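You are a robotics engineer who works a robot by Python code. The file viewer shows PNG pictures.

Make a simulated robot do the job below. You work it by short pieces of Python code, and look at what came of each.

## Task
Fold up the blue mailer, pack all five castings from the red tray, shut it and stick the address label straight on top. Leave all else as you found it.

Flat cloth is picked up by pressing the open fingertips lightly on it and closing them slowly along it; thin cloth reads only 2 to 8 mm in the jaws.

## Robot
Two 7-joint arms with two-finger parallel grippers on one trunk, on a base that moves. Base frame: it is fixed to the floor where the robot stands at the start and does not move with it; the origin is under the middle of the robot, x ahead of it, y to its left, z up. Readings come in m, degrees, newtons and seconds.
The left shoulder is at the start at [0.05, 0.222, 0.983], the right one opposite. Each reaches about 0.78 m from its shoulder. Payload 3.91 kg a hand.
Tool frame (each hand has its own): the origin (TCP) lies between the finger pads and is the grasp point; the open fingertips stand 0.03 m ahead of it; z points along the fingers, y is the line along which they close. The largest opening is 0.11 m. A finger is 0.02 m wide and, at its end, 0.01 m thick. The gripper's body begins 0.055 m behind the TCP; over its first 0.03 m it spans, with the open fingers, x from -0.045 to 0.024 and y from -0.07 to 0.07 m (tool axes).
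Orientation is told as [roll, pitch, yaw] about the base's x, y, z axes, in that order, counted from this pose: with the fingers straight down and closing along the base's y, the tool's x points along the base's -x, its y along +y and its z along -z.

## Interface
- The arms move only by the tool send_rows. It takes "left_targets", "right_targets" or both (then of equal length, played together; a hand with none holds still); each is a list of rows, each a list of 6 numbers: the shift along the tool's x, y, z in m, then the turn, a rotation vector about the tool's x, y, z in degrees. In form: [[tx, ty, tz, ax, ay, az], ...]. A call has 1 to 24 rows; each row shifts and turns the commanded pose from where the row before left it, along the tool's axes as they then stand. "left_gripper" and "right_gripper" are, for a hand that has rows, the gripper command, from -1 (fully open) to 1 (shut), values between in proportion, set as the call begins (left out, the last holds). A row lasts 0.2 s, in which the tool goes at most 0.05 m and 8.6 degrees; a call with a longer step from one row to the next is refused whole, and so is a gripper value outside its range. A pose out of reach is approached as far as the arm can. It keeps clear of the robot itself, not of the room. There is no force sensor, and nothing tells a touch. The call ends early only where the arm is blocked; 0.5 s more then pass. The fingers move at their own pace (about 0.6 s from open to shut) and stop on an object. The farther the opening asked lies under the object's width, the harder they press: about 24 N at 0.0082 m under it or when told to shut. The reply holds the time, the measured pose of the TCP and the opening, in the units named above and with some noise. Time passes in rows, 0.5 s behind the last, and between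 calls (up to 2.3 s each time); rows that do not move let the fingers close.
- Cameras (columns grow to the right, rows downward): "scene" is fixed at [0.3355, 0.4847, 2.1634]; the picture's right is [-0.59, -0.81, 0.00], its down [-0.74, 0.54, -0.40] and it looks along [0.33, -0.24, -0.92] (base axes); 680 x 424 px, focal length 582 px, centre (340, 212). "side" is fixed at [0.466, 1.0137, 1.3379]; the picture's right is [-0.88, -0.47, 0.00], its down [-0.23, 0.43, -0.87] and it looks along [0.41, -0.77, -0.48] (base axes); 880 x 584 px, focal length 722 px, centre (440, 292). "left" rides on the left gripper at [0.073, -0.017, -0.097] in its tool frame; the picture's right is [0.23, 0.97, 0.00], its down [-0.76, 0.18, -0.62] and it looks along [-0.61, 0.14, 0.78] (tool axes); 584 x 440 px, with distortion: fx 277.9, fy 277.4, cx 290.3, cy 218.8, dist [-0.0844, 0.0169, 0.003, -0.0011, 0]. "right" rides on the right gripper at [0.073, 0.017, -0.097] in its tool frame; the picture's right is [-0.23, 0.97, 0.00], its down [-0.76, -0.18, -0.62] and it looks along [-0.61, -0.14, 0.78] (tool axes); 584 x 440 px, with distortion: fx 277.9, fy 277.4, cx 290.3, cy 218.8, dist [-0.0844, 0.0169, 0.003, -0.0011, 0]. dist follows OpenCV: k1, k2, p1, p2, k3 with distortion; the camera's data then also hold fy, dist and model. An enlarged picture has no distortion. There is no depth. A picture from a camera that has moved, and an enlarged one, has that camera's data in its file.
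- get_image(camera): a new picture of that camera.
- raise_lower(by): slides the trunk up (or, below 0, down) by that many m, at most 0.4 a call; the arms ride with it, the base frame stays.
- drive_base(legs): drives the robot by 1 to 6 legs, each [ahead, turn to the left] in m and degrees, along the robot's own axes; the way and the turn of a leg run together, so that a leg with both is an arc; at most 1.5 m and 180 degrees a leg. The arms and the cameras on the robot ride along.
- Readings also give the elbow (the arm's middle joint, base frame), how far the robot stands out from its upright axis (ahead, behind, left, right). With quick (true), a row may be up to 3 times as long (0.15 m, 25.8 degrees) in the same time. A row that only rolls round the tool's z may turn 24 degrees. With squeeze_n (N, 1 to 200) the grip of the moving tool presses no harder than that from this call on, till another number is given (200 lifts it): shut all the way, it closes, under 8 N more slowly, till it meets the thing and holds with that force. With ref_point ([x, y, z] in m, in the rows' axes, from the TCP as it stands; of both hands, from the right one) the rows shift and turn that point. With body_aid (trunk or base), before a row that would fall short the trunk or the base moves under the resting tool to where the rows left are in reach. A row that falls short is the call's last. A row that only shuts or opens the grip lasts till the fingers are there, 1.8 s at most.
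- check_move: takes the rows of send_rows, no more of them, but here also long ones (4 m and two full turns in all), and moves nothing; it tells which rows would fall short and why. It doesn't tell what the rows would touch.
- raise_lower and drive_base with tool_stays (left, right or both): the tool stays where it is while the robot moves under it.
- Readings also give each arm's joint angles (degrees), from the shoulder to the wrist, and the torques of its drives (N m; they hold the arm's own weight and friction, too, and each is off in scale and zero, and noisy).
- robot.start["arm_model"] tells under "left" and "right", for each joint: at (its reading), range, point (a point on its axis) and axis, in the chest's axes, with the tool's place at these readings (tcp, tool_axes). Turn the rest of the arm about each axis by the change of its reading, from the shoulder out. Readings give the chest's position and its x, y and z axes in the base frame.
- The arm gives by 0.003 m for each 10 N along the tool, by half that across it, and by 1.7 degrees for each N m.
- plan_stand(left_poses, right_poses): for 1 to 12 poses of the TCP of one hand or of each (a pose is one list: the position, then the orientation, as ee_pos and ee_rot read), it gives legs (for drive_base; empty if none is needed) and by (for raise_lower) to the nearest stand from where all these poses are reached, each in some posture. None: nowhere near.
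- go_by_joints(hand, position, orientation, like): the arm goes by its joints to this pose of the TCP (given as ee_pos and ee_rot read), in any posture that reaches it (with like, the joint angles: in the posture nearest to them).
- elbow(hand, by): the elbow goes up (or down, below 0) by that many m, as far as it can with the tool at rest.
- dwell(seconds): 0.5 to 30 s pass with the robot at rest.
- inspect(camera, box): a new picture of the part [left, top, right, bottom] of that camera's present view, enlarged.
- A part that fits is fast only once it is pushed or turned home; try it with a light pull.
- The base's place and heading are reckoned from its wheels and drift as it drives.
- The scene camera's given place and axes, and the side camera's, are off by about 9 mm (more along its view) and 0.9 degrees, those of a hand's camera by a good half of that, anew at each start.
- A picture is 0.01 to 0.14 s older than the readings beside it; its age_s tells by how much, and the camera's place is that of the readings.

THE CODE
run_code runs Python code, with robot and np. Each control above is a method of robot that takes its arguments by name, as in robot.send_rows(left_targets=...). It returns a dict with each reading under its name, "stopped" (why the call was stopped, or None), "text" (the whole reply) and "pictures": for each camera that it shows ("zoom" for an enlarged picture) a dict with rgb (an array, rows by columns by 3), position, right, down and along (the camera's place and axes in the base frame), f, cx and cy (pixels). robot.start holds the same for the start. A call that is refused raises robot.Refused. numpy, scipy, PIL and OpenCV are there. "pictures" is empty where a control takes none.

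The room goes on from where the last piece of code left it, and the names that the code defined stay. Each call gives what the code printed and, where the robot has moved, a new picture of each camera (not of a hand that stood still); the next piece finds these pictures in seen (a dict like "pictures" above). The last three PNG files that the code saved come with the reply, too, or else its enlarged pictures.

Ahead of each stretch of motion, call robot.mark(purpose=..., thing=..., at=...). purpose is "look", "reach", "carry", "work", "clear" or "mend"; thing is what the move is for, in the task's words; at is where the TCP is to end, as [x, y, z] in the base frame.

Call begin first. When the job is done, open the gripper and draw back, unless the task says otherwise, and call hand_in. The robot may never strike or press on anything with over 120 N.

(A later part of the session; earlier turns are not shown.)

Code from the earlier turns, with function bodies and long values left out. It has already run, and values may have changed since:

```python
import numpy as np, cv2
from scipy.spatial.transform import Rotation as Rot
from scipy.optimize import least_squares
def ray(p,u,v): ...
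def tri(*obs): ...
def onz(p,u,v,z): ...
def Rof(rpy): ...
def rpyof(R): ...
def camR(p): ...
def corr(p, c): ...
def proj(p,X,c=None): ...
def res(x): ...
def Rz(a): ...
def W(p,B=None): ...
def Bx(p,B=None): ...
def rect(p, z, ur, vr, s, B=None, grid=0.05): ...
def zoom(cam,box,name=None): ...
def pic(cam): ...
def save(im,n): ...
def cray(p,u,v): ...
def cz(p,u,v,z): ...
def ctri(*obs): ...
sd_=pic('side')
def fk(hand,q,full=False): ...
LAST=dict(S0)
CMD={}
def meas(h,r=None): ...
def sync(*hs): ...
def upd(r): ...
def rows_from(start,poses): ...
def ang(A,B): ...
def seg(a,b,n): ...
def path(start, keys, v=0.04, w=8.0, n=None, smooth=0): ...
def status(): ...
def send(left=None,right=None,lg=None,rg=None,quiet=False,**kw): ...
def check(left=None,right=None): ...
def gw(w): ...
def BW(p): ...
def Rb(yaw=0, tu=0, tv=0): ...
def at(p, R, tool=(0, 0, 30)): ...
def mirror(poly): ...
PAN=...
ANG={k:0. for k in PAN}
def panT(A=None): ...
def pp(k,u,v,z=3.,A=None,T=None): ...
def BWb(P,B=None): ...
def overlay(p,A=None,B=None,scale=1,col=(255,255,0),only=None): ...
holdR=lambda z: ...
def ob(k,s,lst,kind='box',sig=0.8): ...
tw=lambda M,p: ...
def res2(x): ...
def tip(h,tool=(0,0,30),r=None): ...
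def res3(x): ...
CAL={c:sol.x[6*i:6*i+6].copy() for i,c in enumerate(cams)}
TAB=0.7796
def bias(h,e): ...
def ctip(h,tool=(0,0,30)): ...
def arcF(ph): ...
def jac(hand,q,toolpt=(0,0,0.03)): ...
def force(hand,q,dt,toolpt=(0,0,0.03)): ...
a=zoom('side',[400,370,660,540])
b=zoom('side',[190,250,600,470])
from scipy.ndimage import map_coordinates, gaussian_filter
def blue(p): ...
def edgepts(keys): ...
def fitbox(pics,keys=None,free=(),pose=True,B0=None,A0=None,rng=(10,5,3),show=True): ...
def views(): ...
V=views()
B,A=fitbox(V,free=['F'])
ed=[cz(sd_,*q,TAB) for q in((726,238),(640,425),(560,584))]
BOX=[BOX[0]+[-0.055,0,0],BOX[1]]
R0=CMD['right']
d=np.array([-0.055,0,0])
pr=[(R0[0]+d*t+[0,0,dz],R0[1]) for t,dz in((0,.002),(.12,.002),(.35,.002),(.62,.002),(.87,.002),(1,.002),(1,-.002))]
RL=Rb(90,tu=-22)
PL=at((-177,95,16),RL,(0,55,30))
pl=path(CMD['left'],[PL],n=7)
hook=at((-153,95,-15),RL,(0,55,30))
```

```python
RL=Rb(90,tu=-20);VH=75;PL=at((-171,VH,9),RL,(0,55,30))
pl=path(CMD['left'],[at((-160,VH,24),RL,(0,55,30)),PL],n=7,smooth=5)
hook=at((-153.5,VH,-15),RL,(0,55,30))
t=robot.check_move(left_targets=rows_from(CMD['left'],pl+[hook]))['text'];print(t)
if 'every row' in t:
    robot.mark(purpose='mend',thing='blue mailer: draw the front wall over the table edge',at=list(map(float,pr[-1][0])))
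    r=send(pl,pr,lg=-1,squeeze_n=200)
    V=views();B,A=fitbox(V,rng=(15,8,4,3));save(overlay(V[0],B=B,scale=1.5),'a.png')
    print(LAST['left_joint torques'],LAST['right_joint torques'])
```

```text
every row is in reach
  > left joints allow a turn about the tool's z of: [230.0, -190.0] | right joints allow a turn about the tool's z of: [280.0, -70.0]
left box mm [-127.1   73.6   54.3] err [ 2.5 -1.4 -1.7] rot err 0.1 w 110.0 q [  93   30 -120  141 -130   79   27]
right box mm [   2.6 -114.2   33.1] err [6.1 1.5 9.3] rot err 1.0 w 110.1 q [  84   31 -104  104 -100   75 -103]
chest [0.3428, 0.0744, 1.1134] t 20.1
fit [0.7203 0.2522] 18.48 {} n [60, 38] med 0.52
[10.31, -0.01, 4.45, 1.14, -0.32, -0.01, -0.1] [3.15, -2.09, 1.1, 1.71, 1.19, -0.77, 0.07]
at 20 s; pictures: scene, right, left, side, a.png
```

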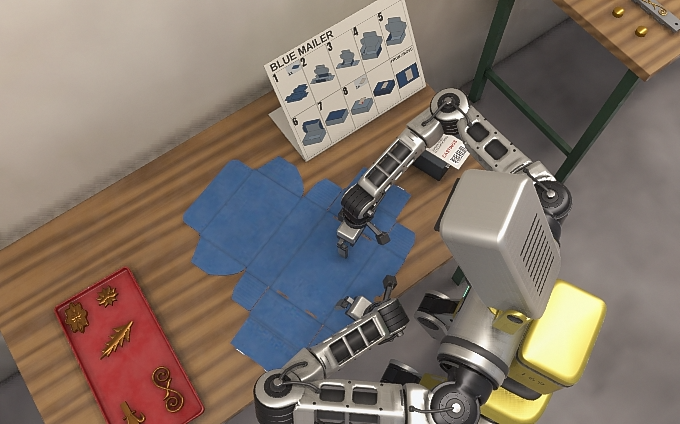

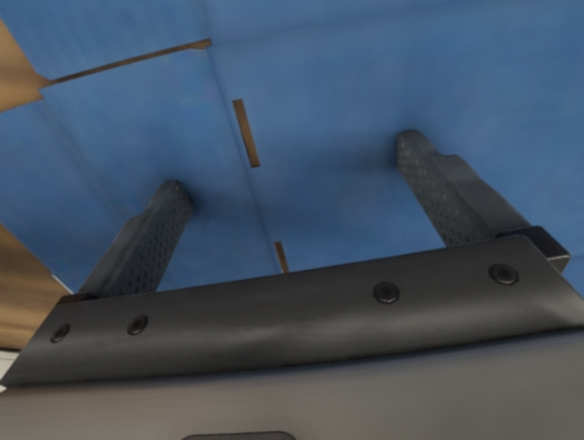

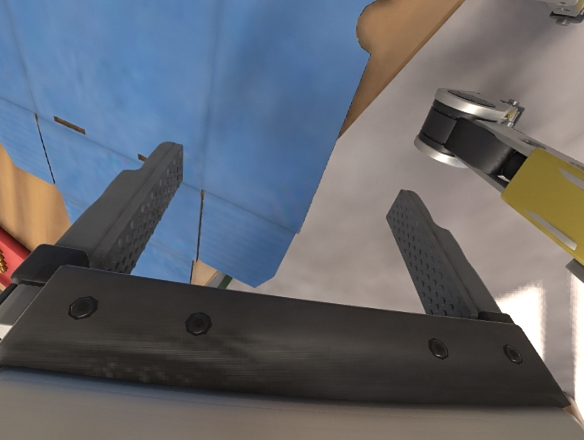

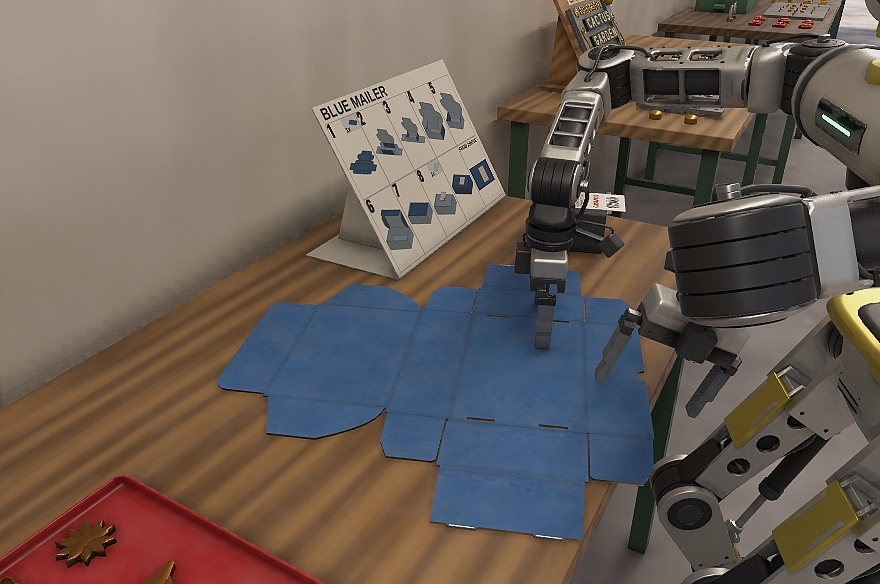

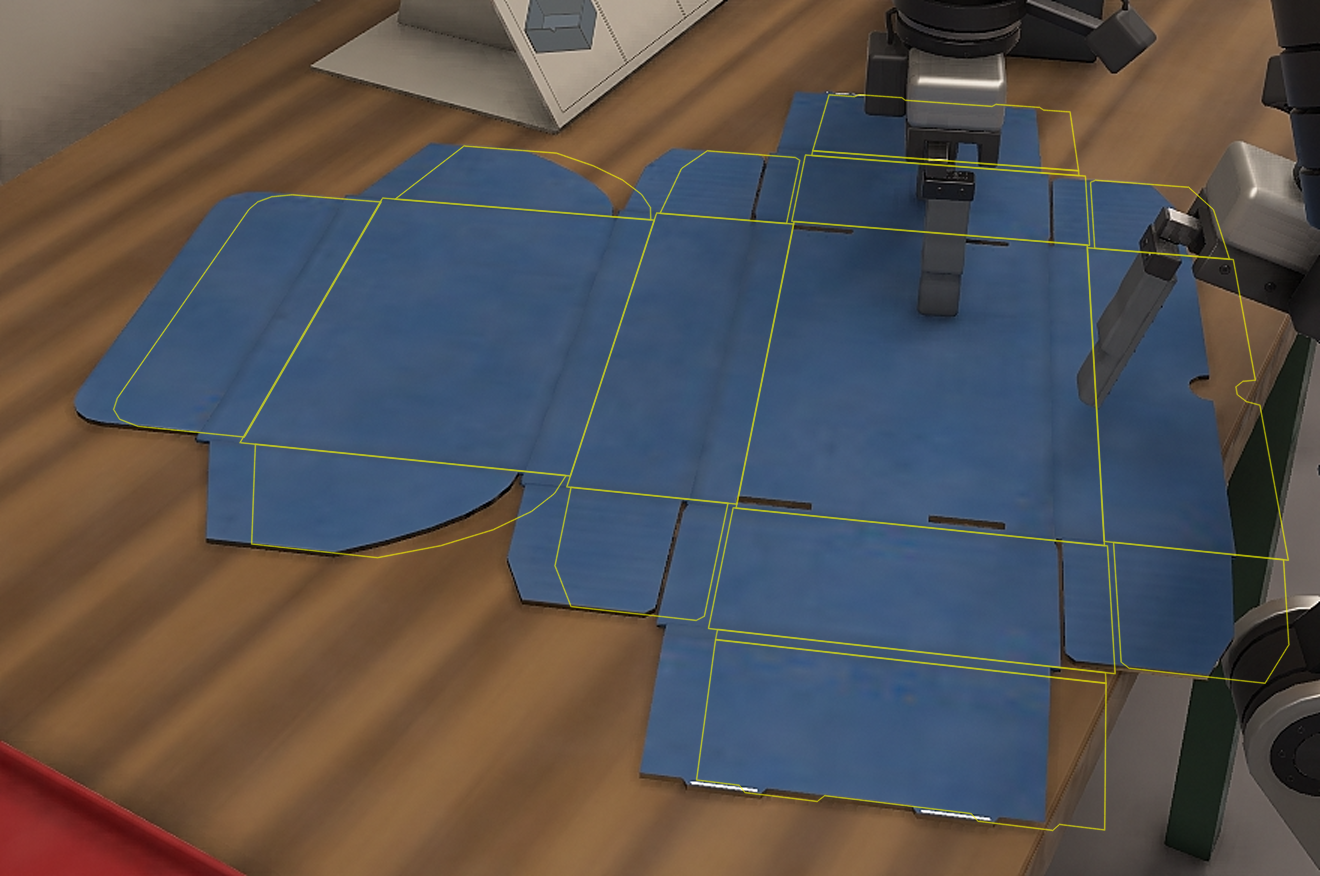

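```python
B,A=fitbox(V,B0=[B[0]+[0.02,0.008,0],B[1]],rng=(12,8,4,3));BOX=B;save(overlay(V[0],B=B,scale=1.5),'a.png')
print(tip('right',(0,60,30)),tip('right',(0,-60,30)),tip('left',(0,55,30)))
print([(Bx(e)*1000).round(0)[:2] for e in ed])
print(force('right',LAST['right_joint angles'],np.array(LAST['right_joint torques'])-[12.6,0.5,6.0,0.6,-0.17,-0.07,0.07]))
```

```text
fit [0.7407 0.2589] 18.47 {} n [261, 202] med 0.38
[-23.1132 -47.7365   2.9999] [ -16.5598 -167.5572    3.2093] [-199.7654   72.2578    7.2981]
[array([-342., -470.]), array([-145.,   98.]), array([-55., 340.])]
(array([ -4.8052,   4.9158, -20.5395]), array([-8.9543, -2.2616, -5.6159,  1.4897,  1.319 , -0.7618,  0.0005]))
at 20 s; pictures: a.png
```

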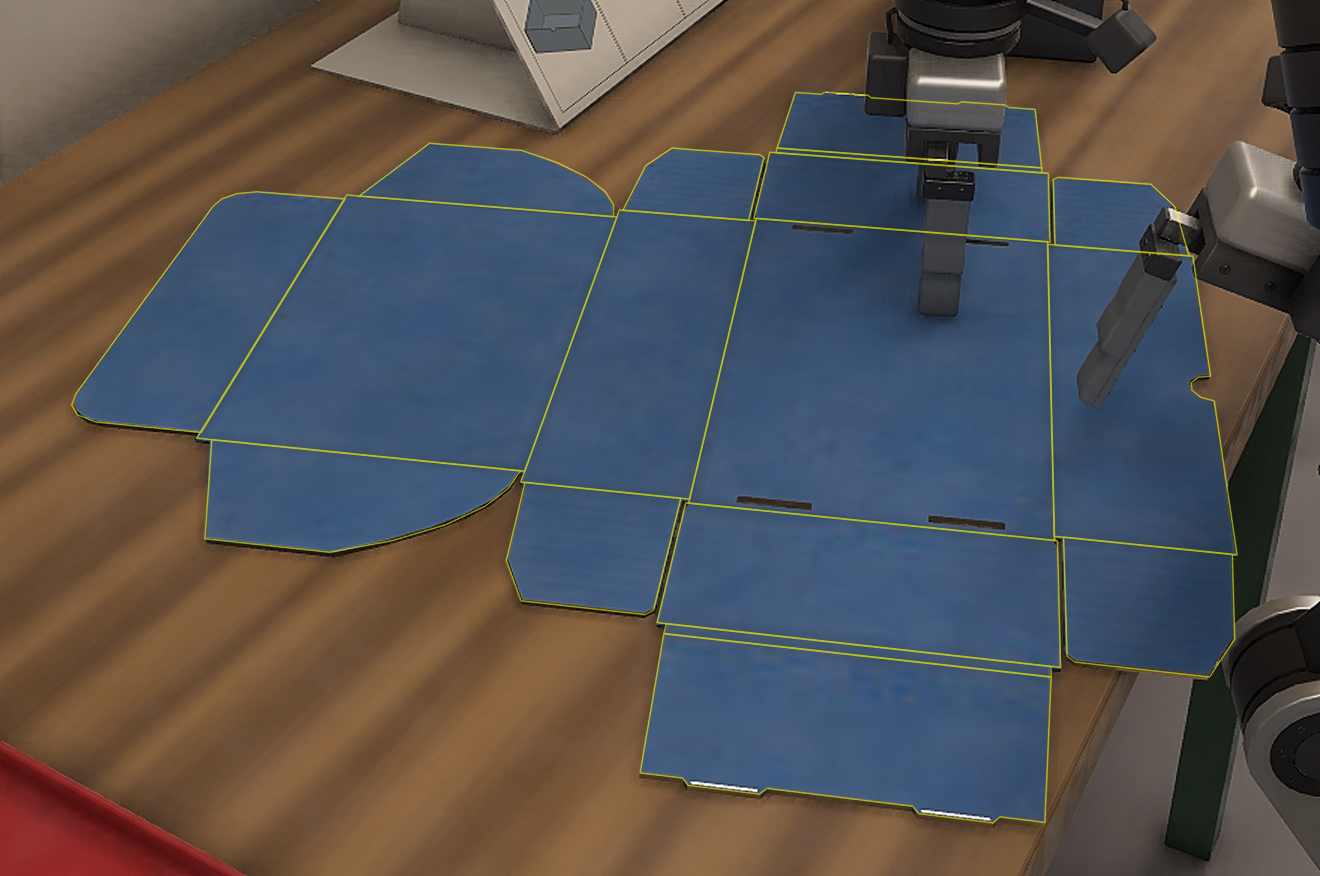

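```python
RL=Rb(90,tu=-20);VH=114
def wallpt(ph,r,off=1.5):
    # point on the outer face, r from the crease: (distance outward, height)
    a=np.radians(ph);return r*np.cos(a)+off*np.sin(a),1.5+r*np.sin(a)-off*np.cos(a)
def frontpose(ph,R=None,tilt=20):
    if ph<=90-tilt:
        o,z=wallpt(ph,78);return at((-81-o,VH,z),RL,(0,55,14))
    o,z=wallpt(ph,62);return at((-81-o,VH,z),RL,(0,55,30))
pl=[at(p,RL,(0,55,30)) for p in((-180,98,6),(-167,VH,0),(-160,VH,-13))]+[frontpose(a) for a in(0,8,20,35)]
t=robot.check_move(left_targets=rows_from(CMD['left'],pl))['text'];print(t)
if 'every row' in t:
    robot.mark(purpose='work',thing='blue mailer: fold the front wall up',at=list(map(float,frontpose(110)[0])))
    r=send(pl)
    V=views();B,A=fitbox(V,free=['F'],A0=dict(ANG,F=33),rng=(10,6,3));save(overlay(V[0],A=A,B=B,scale=1.5),'a.png')
    print(LAST['left_joint torques'],LAST['right_joint torques'])
```

```text
every row is in reach
  > left joints allow a turn about the tool's z of: [190.0, -210.0]
left box mm [-100.7  115.3   74.1] err [-1.8  1.3 -2.9] rot err 0.4 w 109.9 q [ 102   40 -121  135 -122   68    7]
right box mm [ -19.1 -106.4   33. ] err [7.3 3.1 9.2] rot err 1.1 w 110.1 q [  84   31 -104  104 -100   75 -102]
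chest [0.3429, 0.0733, 1.1097] t 22.0
fit [0.7412 0.2597] 17.99 {'F': np.float64(30.7)} n [235, 222] med 0.30
[12.76, 0.13, 7.12, -1.08, -1.07, -0.41, 0.04] [3.78, -1.57, 0.48, 1.72, 1.02, -0.52, -0.15]
at 22 s; pictures: scene, left, side, a.png
```

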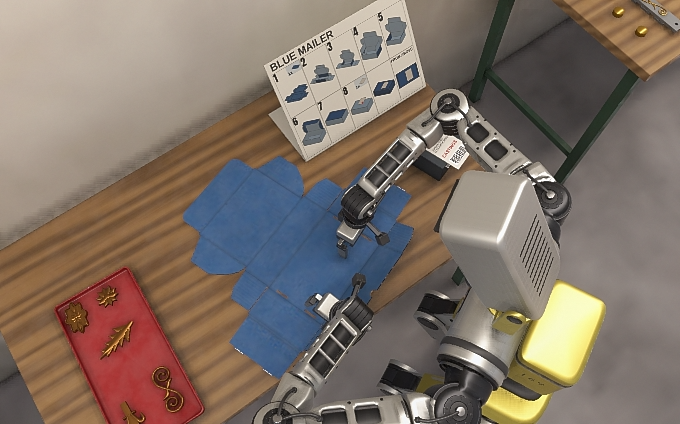

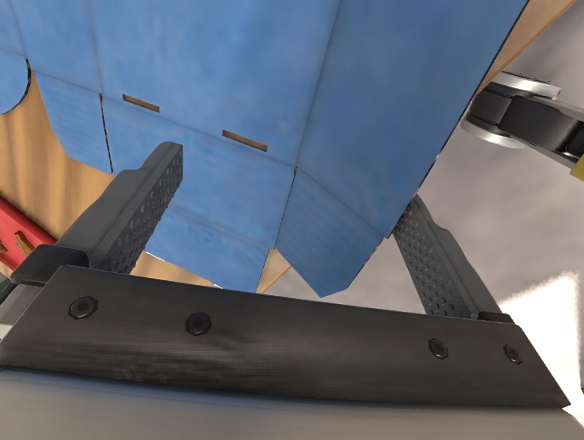

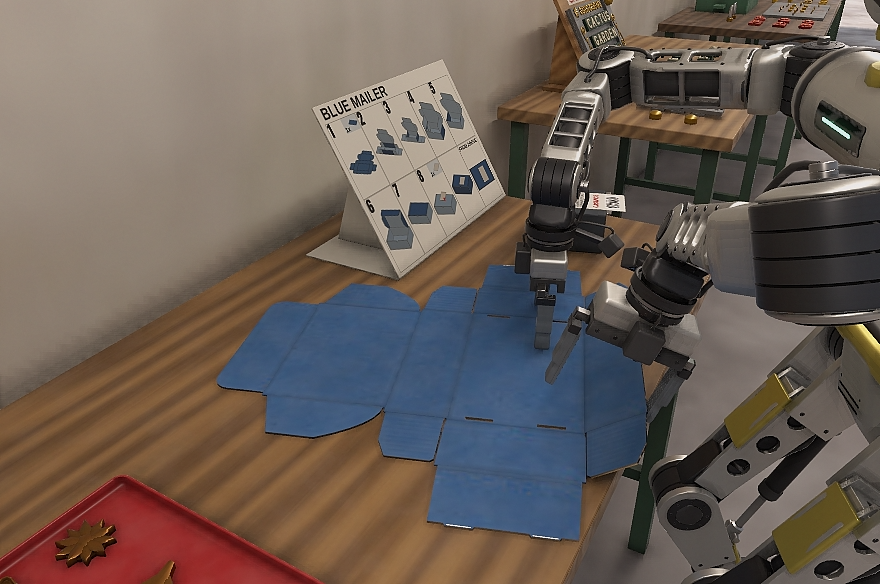

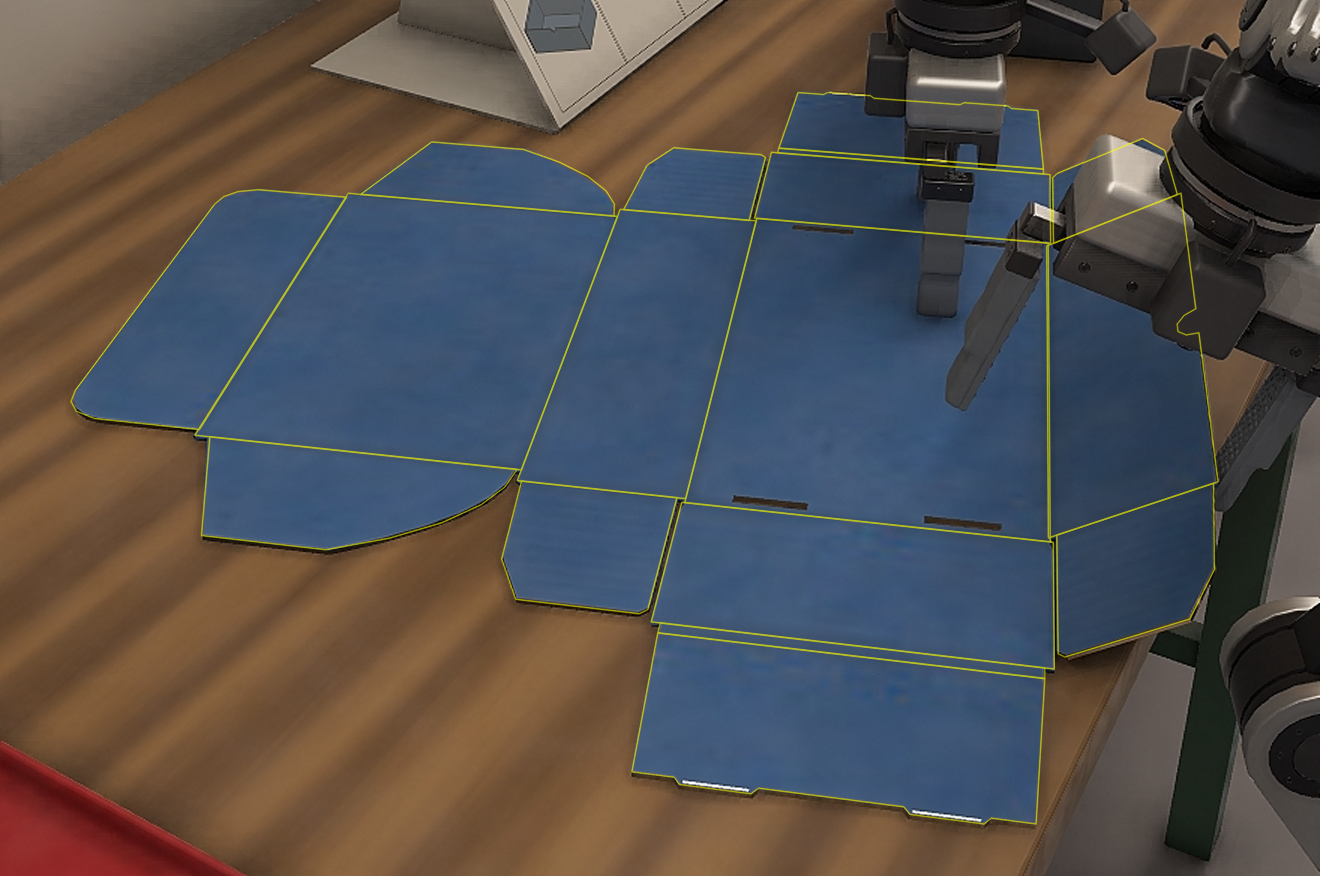

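```python
print(force('left',LAST['left_joint angles'],np.array(LAST['left_joint torques'])-[10.9,0.3,5.2,0.3,-0.3,-0.05,-0.1],(0,0.055,0.018)))
BOX=B;RL=Rb(90,tu=-20)
pl=[frontpose(a) for a in(45,58,70,84,98,108,113)]
r=send(pl)
print(LAST['left_joint torques'],force('left',LAST['left_joint angles'],np.array(LAST['left_joint torques'])-[12.5,0.3,6.2,0.3,-0.3,-0.05,-0.1],(0,0.055,0.03)))
V=views();B,A=fitbox(V,free=['F'],A0=dict(ANG,F=110),rng=(10,6,3));save(overlay(V[0],A=A,B=B,scale=1.5),'a.png')
r=send([frontpose(a) for a in(105,90,75,68)])
V=views();B,A=fitbox(V,free=['F'],A0=dict(ANG,F=85),rng=(15,10,6,3));save(overlay(V[0],A=A,B=B,scale=1.5),'b.png')
print(LAST['left_joint torques'])
```

```text
(array([ 3.7833, -2.5982,  2.471 ]), array([ 1.7289, -0.1314,  1.8946, -1.142 , -0.8428, -0.3502,  0.122 ]))
  > left joints allow a turn about the tool's z of: [170.0, -190.0]
left box mm [-17.8 113.8 105.4] err [-1.  -0.2 -0.8] rot err 0.5 w 109.9 q [ 105   38 -117  118 -108   64  -10]
right box mm [ -19.1 -106.6   33.1] err [7.1 3.6 9.3] rot err 1.2 w 110.2 q [  84   31 -104  104 -100   75 -102]
chest [0.3426, 0.0733, 1.1119] t 23.8
[12.03, -0.15, 4.92, -2.13, -0.98, -0.4, -0.1] (array([ 5.2387, -1.1555, -6.8726]), array([-0.916 ,  0.0097, -0.8293, -1.5862, -0.8964, -0.321 ,  0.0333]))
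fit [0.7424 0.2603] 17.45 {'F': np.float64(110.3)} n [255, 212] med 0.34
  > left joints allow a turn about the tool's z of: [180.0, -210.0]
left box mm [-63.4 113.9 103.8] err [ 1.3 -0.1 -1.4] rot err 0.1 w 109.8 q [ 106   40 -119  129 -113   66   -2]
right box mm [ -19.1 -106.6   33. ] err [7.1 3.6 9.2] rot err 1.2 w 110.2 q [  85   30 -105  104 -100   74 -102]
chest [0.3429, 0.0734, 1.1124] t 25.6
fit [0.7423 0.2602] 17.44 {'F': np.float64(86.0)} n [199, 176] med 0.25
[11.03, 0.09, 5.32, -0.47, -0.54, -0.12, 0.04]
at 26 s; pictures: scene, left, side, a.png, b.png
```

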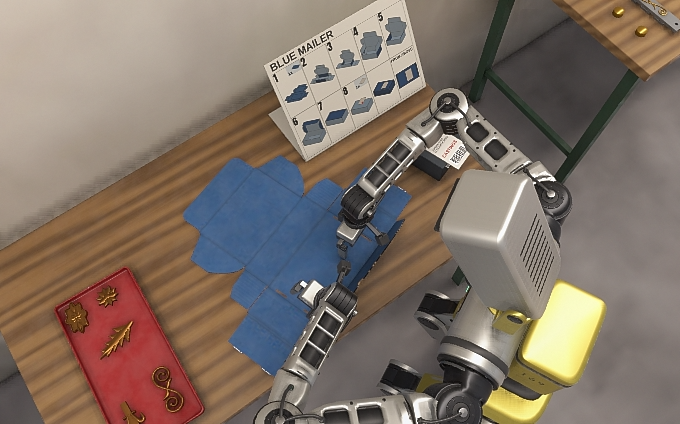

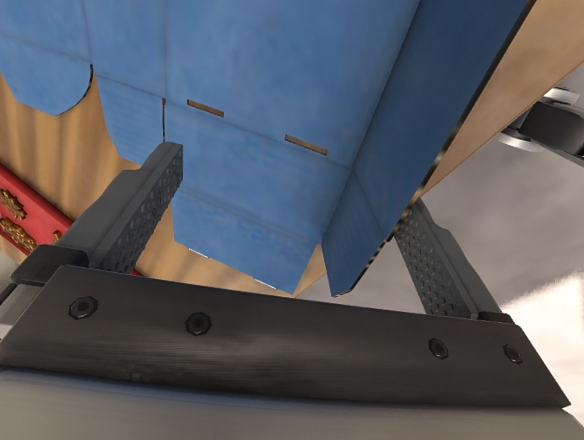

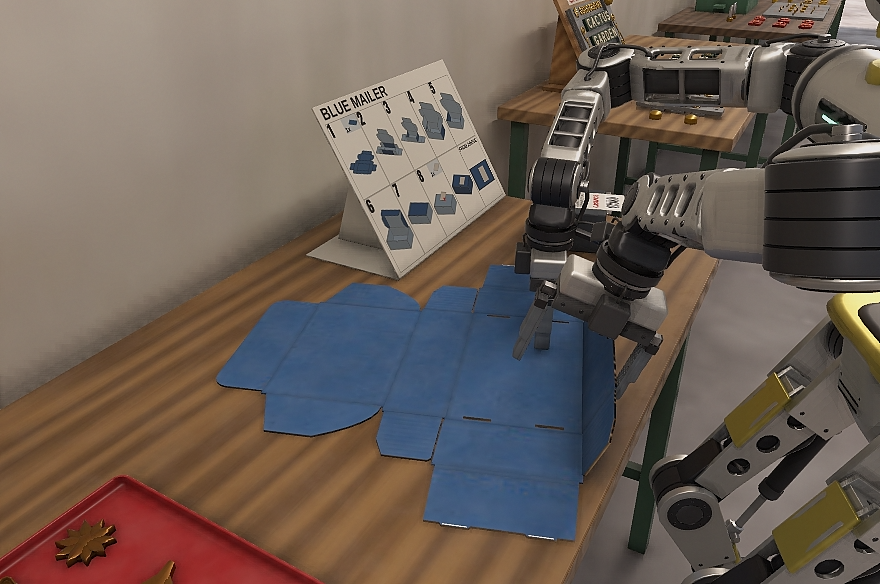

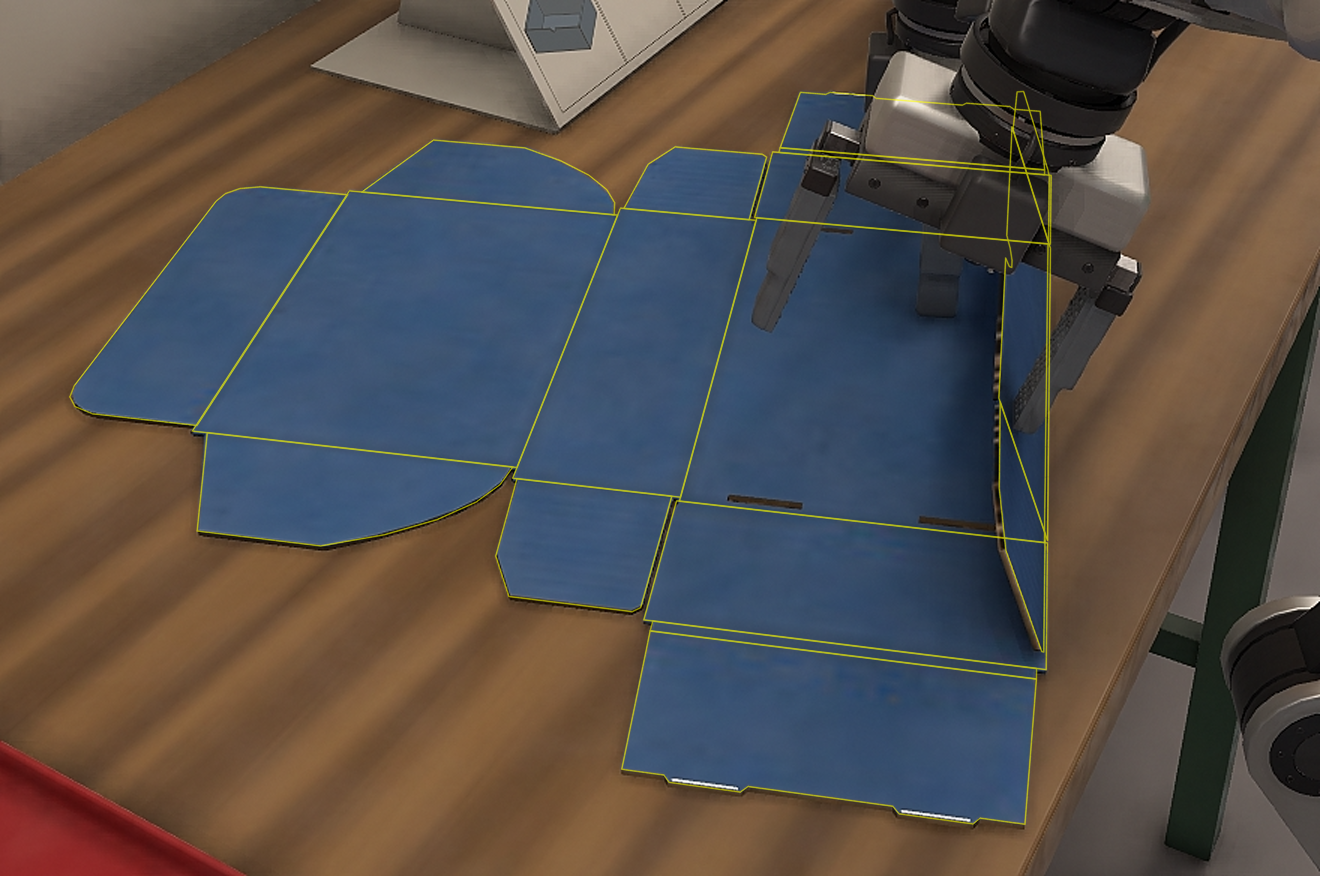

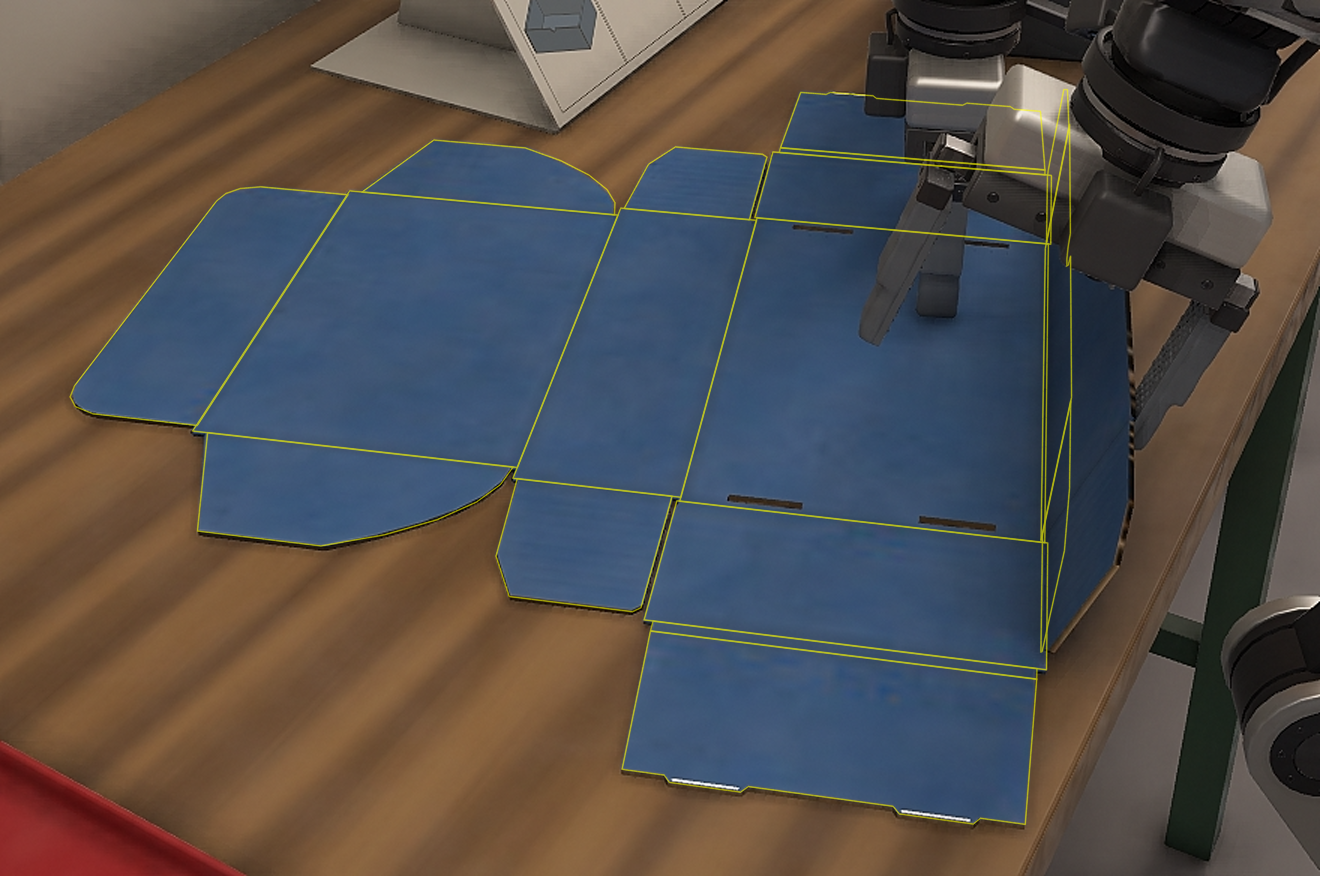

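```python
BOX=B;RL=Rb(90,tu=-20)
V=views();B,A=fitbox(V,free=['F'],A0=dict(ANG,F=67),rng=(6,4,3))
robot.mark(purpose='clear',thing='blue mailer: let the front wall go',at=list(map(float,frontpose(45)[0])))
r=send([frontpose(a) for a in(58,47,40)])
V=views();
for f0 in(40,50,60): B,A=fitbox(V,free=['F'],A0=dict(ANG,F=f0),rng=(10,6,3))
save(overlay(V[0],A=A,B=B,scale=1.5),'a.png')
print(LAST['left_joint torques'])
```

```text
fit [0.7423 0.2602] 17.43 {'F': np.float64(66.9)} n [229, 203] med 0.28
  > left joints allow a turn about the tool's z of: [190.0, -180.0]
left box mm [-94.8 114.   80. ] err [ 0.   0.  -2.5] rot err 0.2 w 109.8 q [ 103   41 -121  134 -121   67    4]
right box mm [ -19.2 -107.    33. ] err [7.  3.7 9.2] rot err 1.2 w 110.2 q [  85   30 -105  104 -100   74 -102]
chest [0.3429, 0.0735, 1.1124] t 26.6
fit [0.7423 0.2603] 17.44 {'F': np.float64(53.2)} n [244, 218] med 0.29
fit [0.7423 0.2603] 17.44 {'F': np.float64(53.2)} n [244, 218] med 0.29
fit [0.7423 0.2603] 17.44 {'F': np.float64(53.2)} n [244, 218] med 0.29
[10.36, 0.27, 5.15, 0.16, -0.34, -0.05, -0.14]
at 27 s; pictures: scene, left, side, a.png
```

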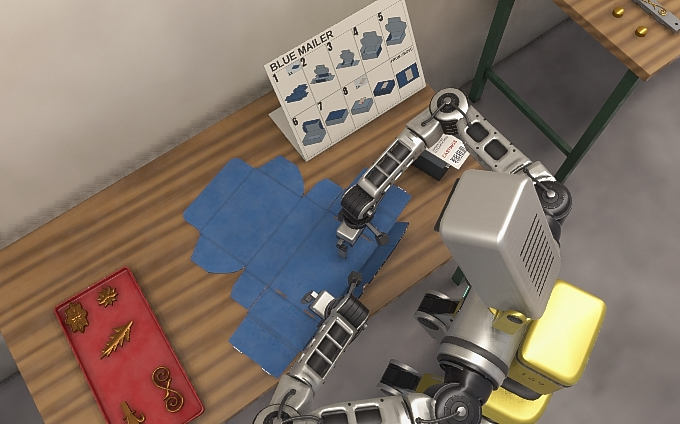

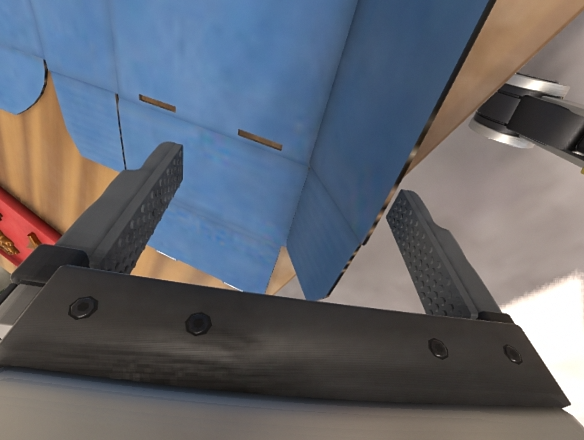

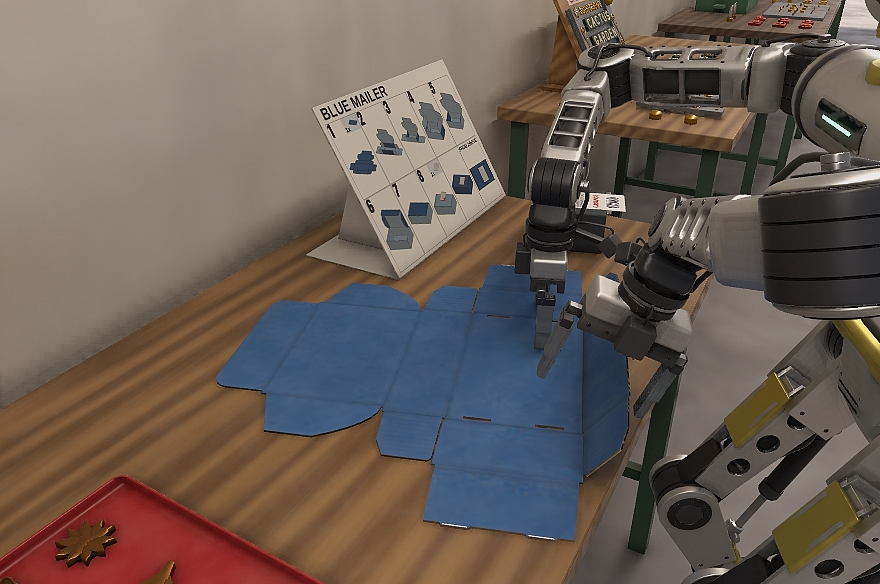

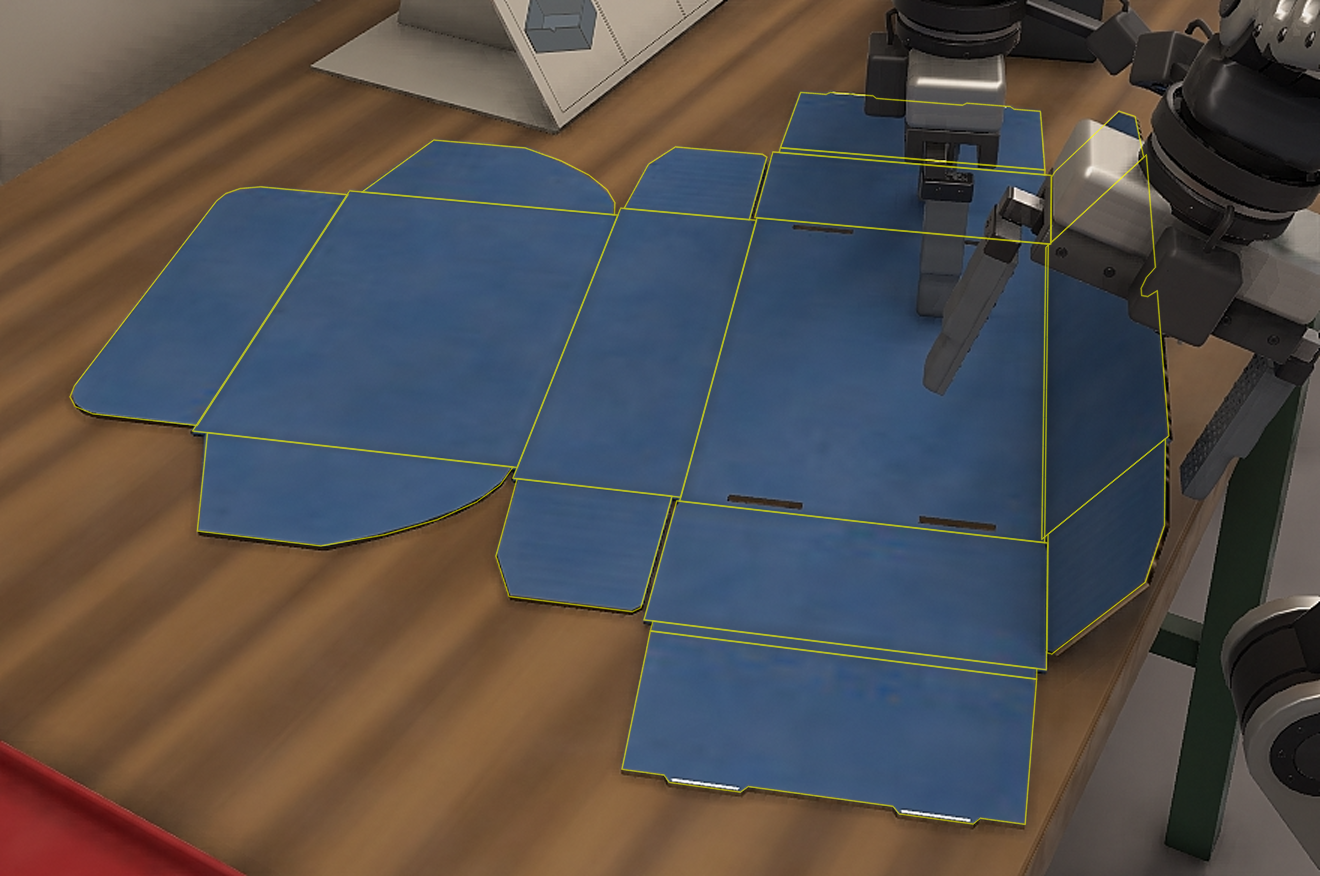

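```python
BOX=B;ANG['F']=53.2
RH=Rb(3);hold=lambda u,v,z,R=None: at((u,v,z),RH if R is None else R)
pr=[hold(-21,-108,10),hold(5,-100,14),hold(33,-92,10),hold(35,-90,3),hold(35,-90,-4)]
robot.mark(purpose='reach',thing='blue mailer: hold the base further back',at=list(map(float,pr[-1][0])))
r=send(right=pr)
V=views();B,A=fitbox(V,free=['F']);BOX=B;RL=Rb(90,tu=-20)
robot.mark(purpose='work',thing='blue mailer: break the front crease',at=list(map(float,frontpose(149)[0])))
r=send([frontpose(a) for a in(52,70,92,114,132,144,149)])
print(LAST['left_joint torques'])
V=views();B,A=fitbox(V,free=['F'],A0=dict(ANG,F=147),rng=(10,6,3));save(overlay(V[0],A=A,B=B,scale=1.5),'a.png')
r=send([frontpose(a) for a in(135,112,88,70,62)])
V=views()
for f0 in(70,80,90): B,A=fitbox(V,free=['F'],A0=dict(ANG,F=f0),rng=(10,6,3))
save(overlay(V[0],A=A,B=B,scale=1.5),'b.png')
print(LAST['left_joint torques'])
```

```text
> right joints allow a turn about the tool's z of: [290.0, -60.0]
left box mm [-94.  112.7  82.9] err [ 0.9 -1.3  0.4] rot err 0.2 w 109.8 q [ 103   41 -121  134 -121   67    4]
right box mm [ 35.6 -89.   33.4] err [0.6 1.  7.4] rot err 0.2 w 110.2 q [  84   24 -102   87  -95   75 -112]
chest [0.3426, 0.0728, 1.1126] t 27.9
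fit [0.7422 0.2601] 17.41 {'F': np.float64(53.1)} n [238, 203] med 0.30
  > left joints allow a turn about the tool's z of: [160.0, -230.0]
left box mm [ 11.7 111.6  84. ] err [-1.1 -2.4  2.3] rot err 1.2 w 110.2 q [ 102   34 -117  109 -107   61  -16]
right box mm [ 36.8 -87.2  33.4] err [1.6 2.7 7.4] rot err 0.4 w 110.1 q [  84   24 -102   87  -95   75 -112]
chest [0.343, 0.0746, 1.1115] t 29.8
[10.86, -0.99, 4.58, -2.75, -1.3, -0.96, 0.06]
fit [0.7441 0.2623] 16.74 {'F': np.float64(150.6)} n [207, 203] med 0.24
  > left joints allow a turn about the tool's z of: [180.0, -210.0]
left box mm [-70.3 112.2 101.5] err [ 1.7 -1.8 -0.1] rot err 0.2 w 109.9 q [ 105   41 -118  130 -114   67   -1]
right box mm [ 36.9 -87.3  33.4] err [1.7 2.6 7.4] rot err 0.4 w 110.1 q [  84   24 -102   87  -95   75 -112]
chest [0.3434, 0.0742, 1.1121] t 31.5
fit [0.744  0.2623] 16.74 {'F': np.float64(72.5)} n [212, 187] med 0.29
fit [0.744  0.2623] 16.74 {'F': np.float64(72.5)} n [212, 187] med 0.29
fit [0.744  0.2623] 16.74 {'F': np.float64(85.7)} n [189, 164] med 0.27
[10.76, 0.26, 5.35, 0.05, -0.44, 0.02, 0.05]
at 32 s; pictures: scene, right, left, side, a.png, b.png
```

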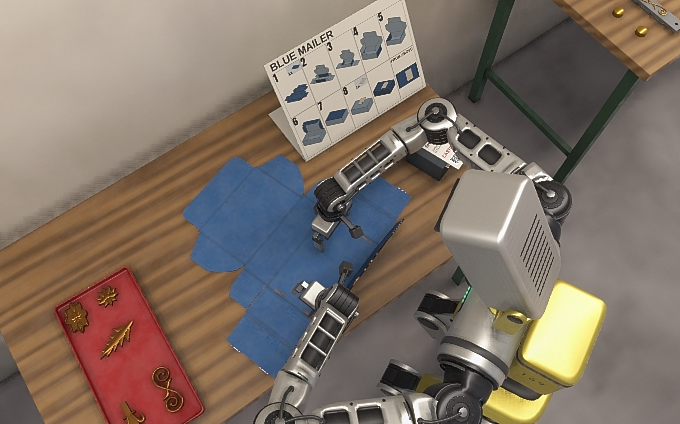

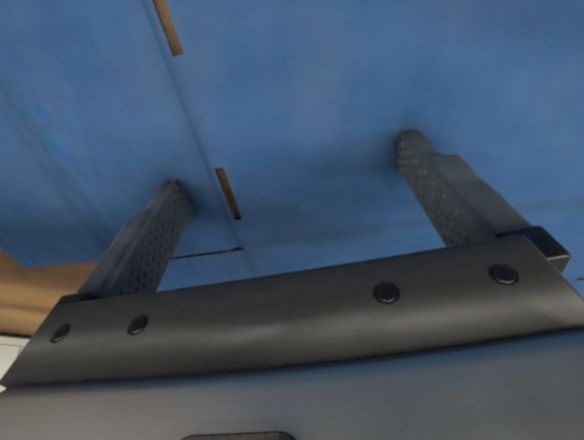

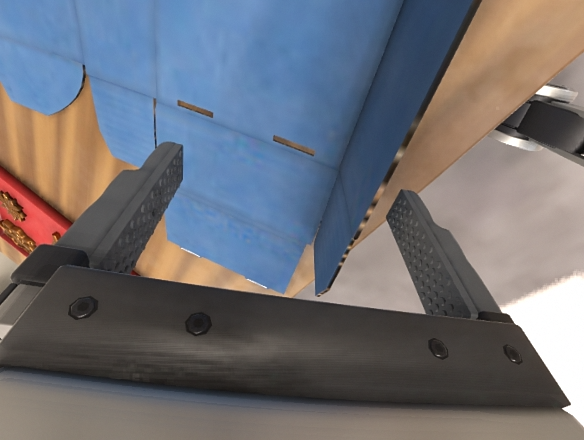

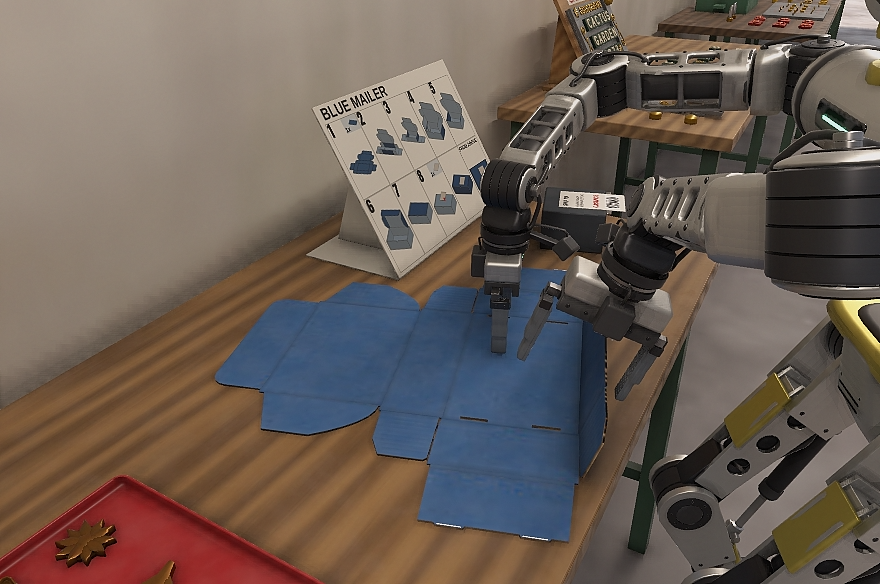

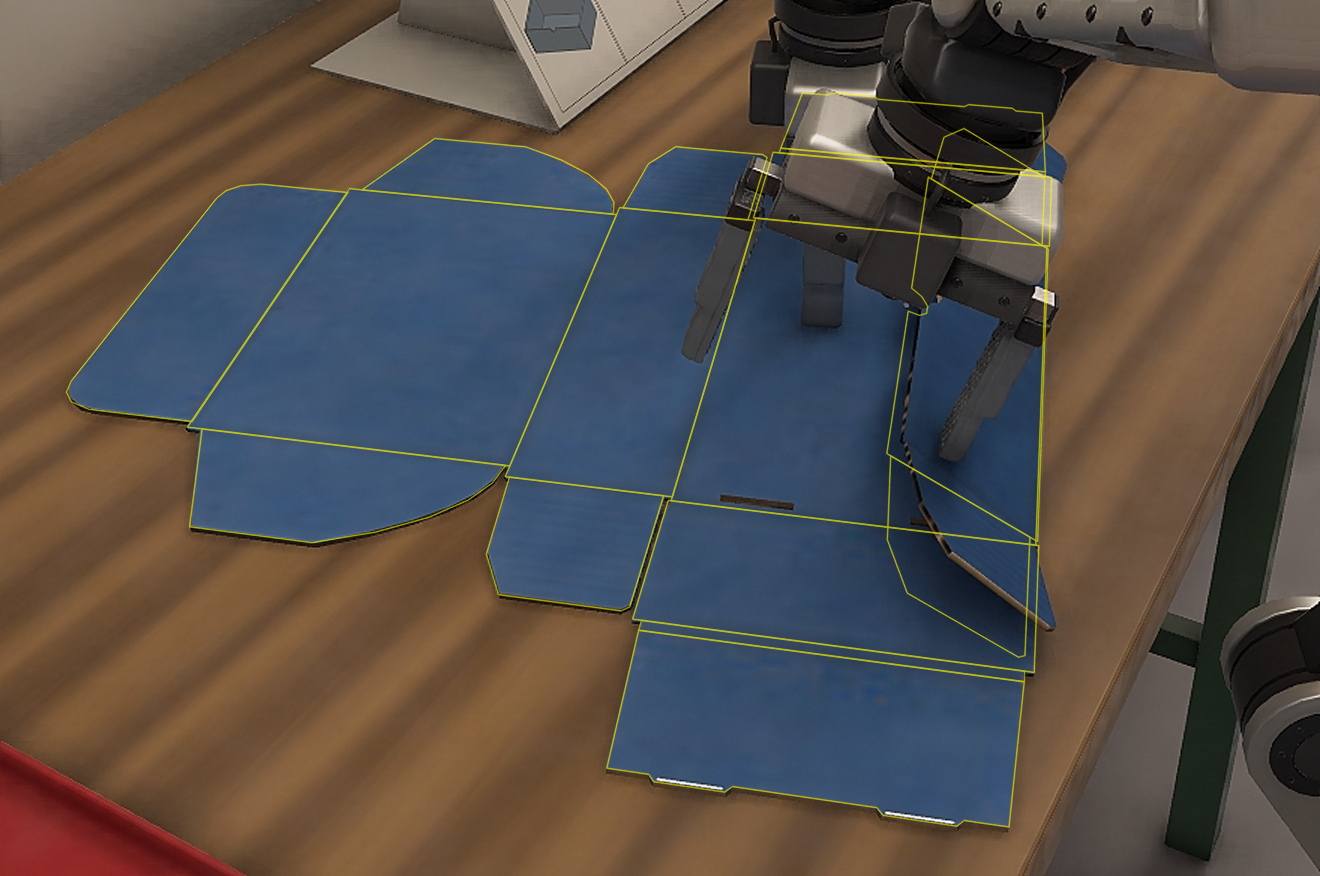

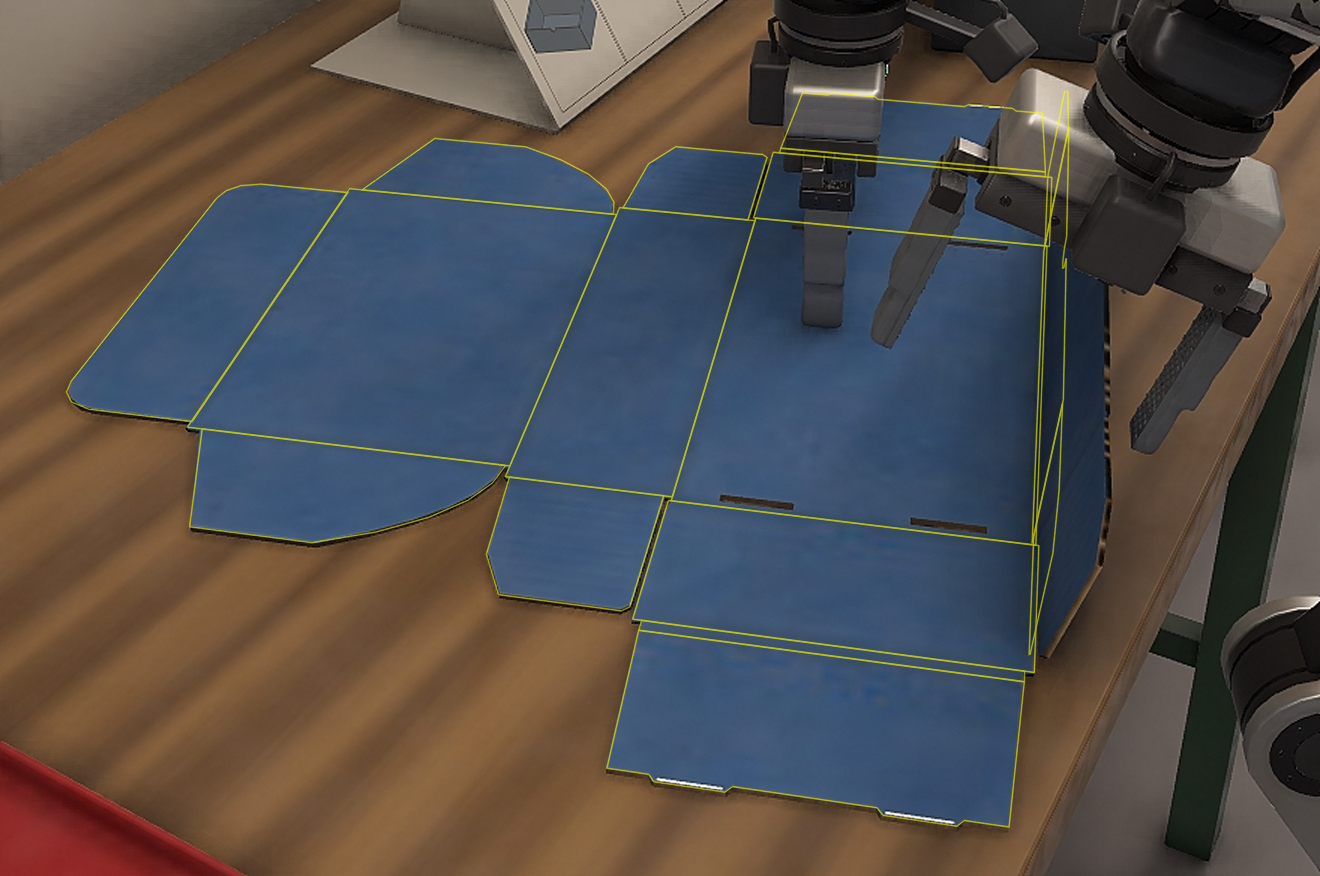

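```python
B,A=fitbox(V,free=['F'],A0=dict(ANG,F=72));BOX=B;ANG['F']=A['F'];RL=Rb(90,tu=-20)
robot.mark(purpose='work',thing='blue mailer: break the front crease',at=list(map(float,frontpose(167)[0])))
r=send([frontpose(a) for a in(76,98,120,140,154,163,167)])
print(LAST['left_joint torques'],tip('left',(0,55,30)))
V=views();B,A=fitbox(V,keys=[k for k in PAN if k not in('base','F','eFL','eFR')]);save(overlay(V[0],A=dict(ANG,F=165),B=B,scale=1.5),'a.png')
p=zoom('side',[500,340,660,480],'b.png')
```

```text
fit [0.744  0.2623] 16.74 {'F': np.float64(72.6)} n [211, 187] med 0.29
  > left joints allow a turn about the tool's z of: [160.0, -200.0]
left box mm [ 17.3 111.9  76. ] err [-3.2 -2.1 12.1] rot err 2.6 w 109.8 q [ 100   33 -117  105 -105   60  -20]
right box mm [ 35.4 -88.2  33.4] err [1.5 2.8 7.4] rot err 0.7 w 110.1 q [  84   23 -102   86  -95   75 -112]
chest [0.3426, 0.0728, 1.1115] t 33.4
[4.51, -2.56, 0.77, -1.77, -1.05, -1.87, 0.22] [-26.1856 112.1334  30.9255]
fit [0.7442 0.2624] 16.69 {} n [200, 170] med 0.29
at 34 s; pictures: scene, left, side, a.png, b.png
```

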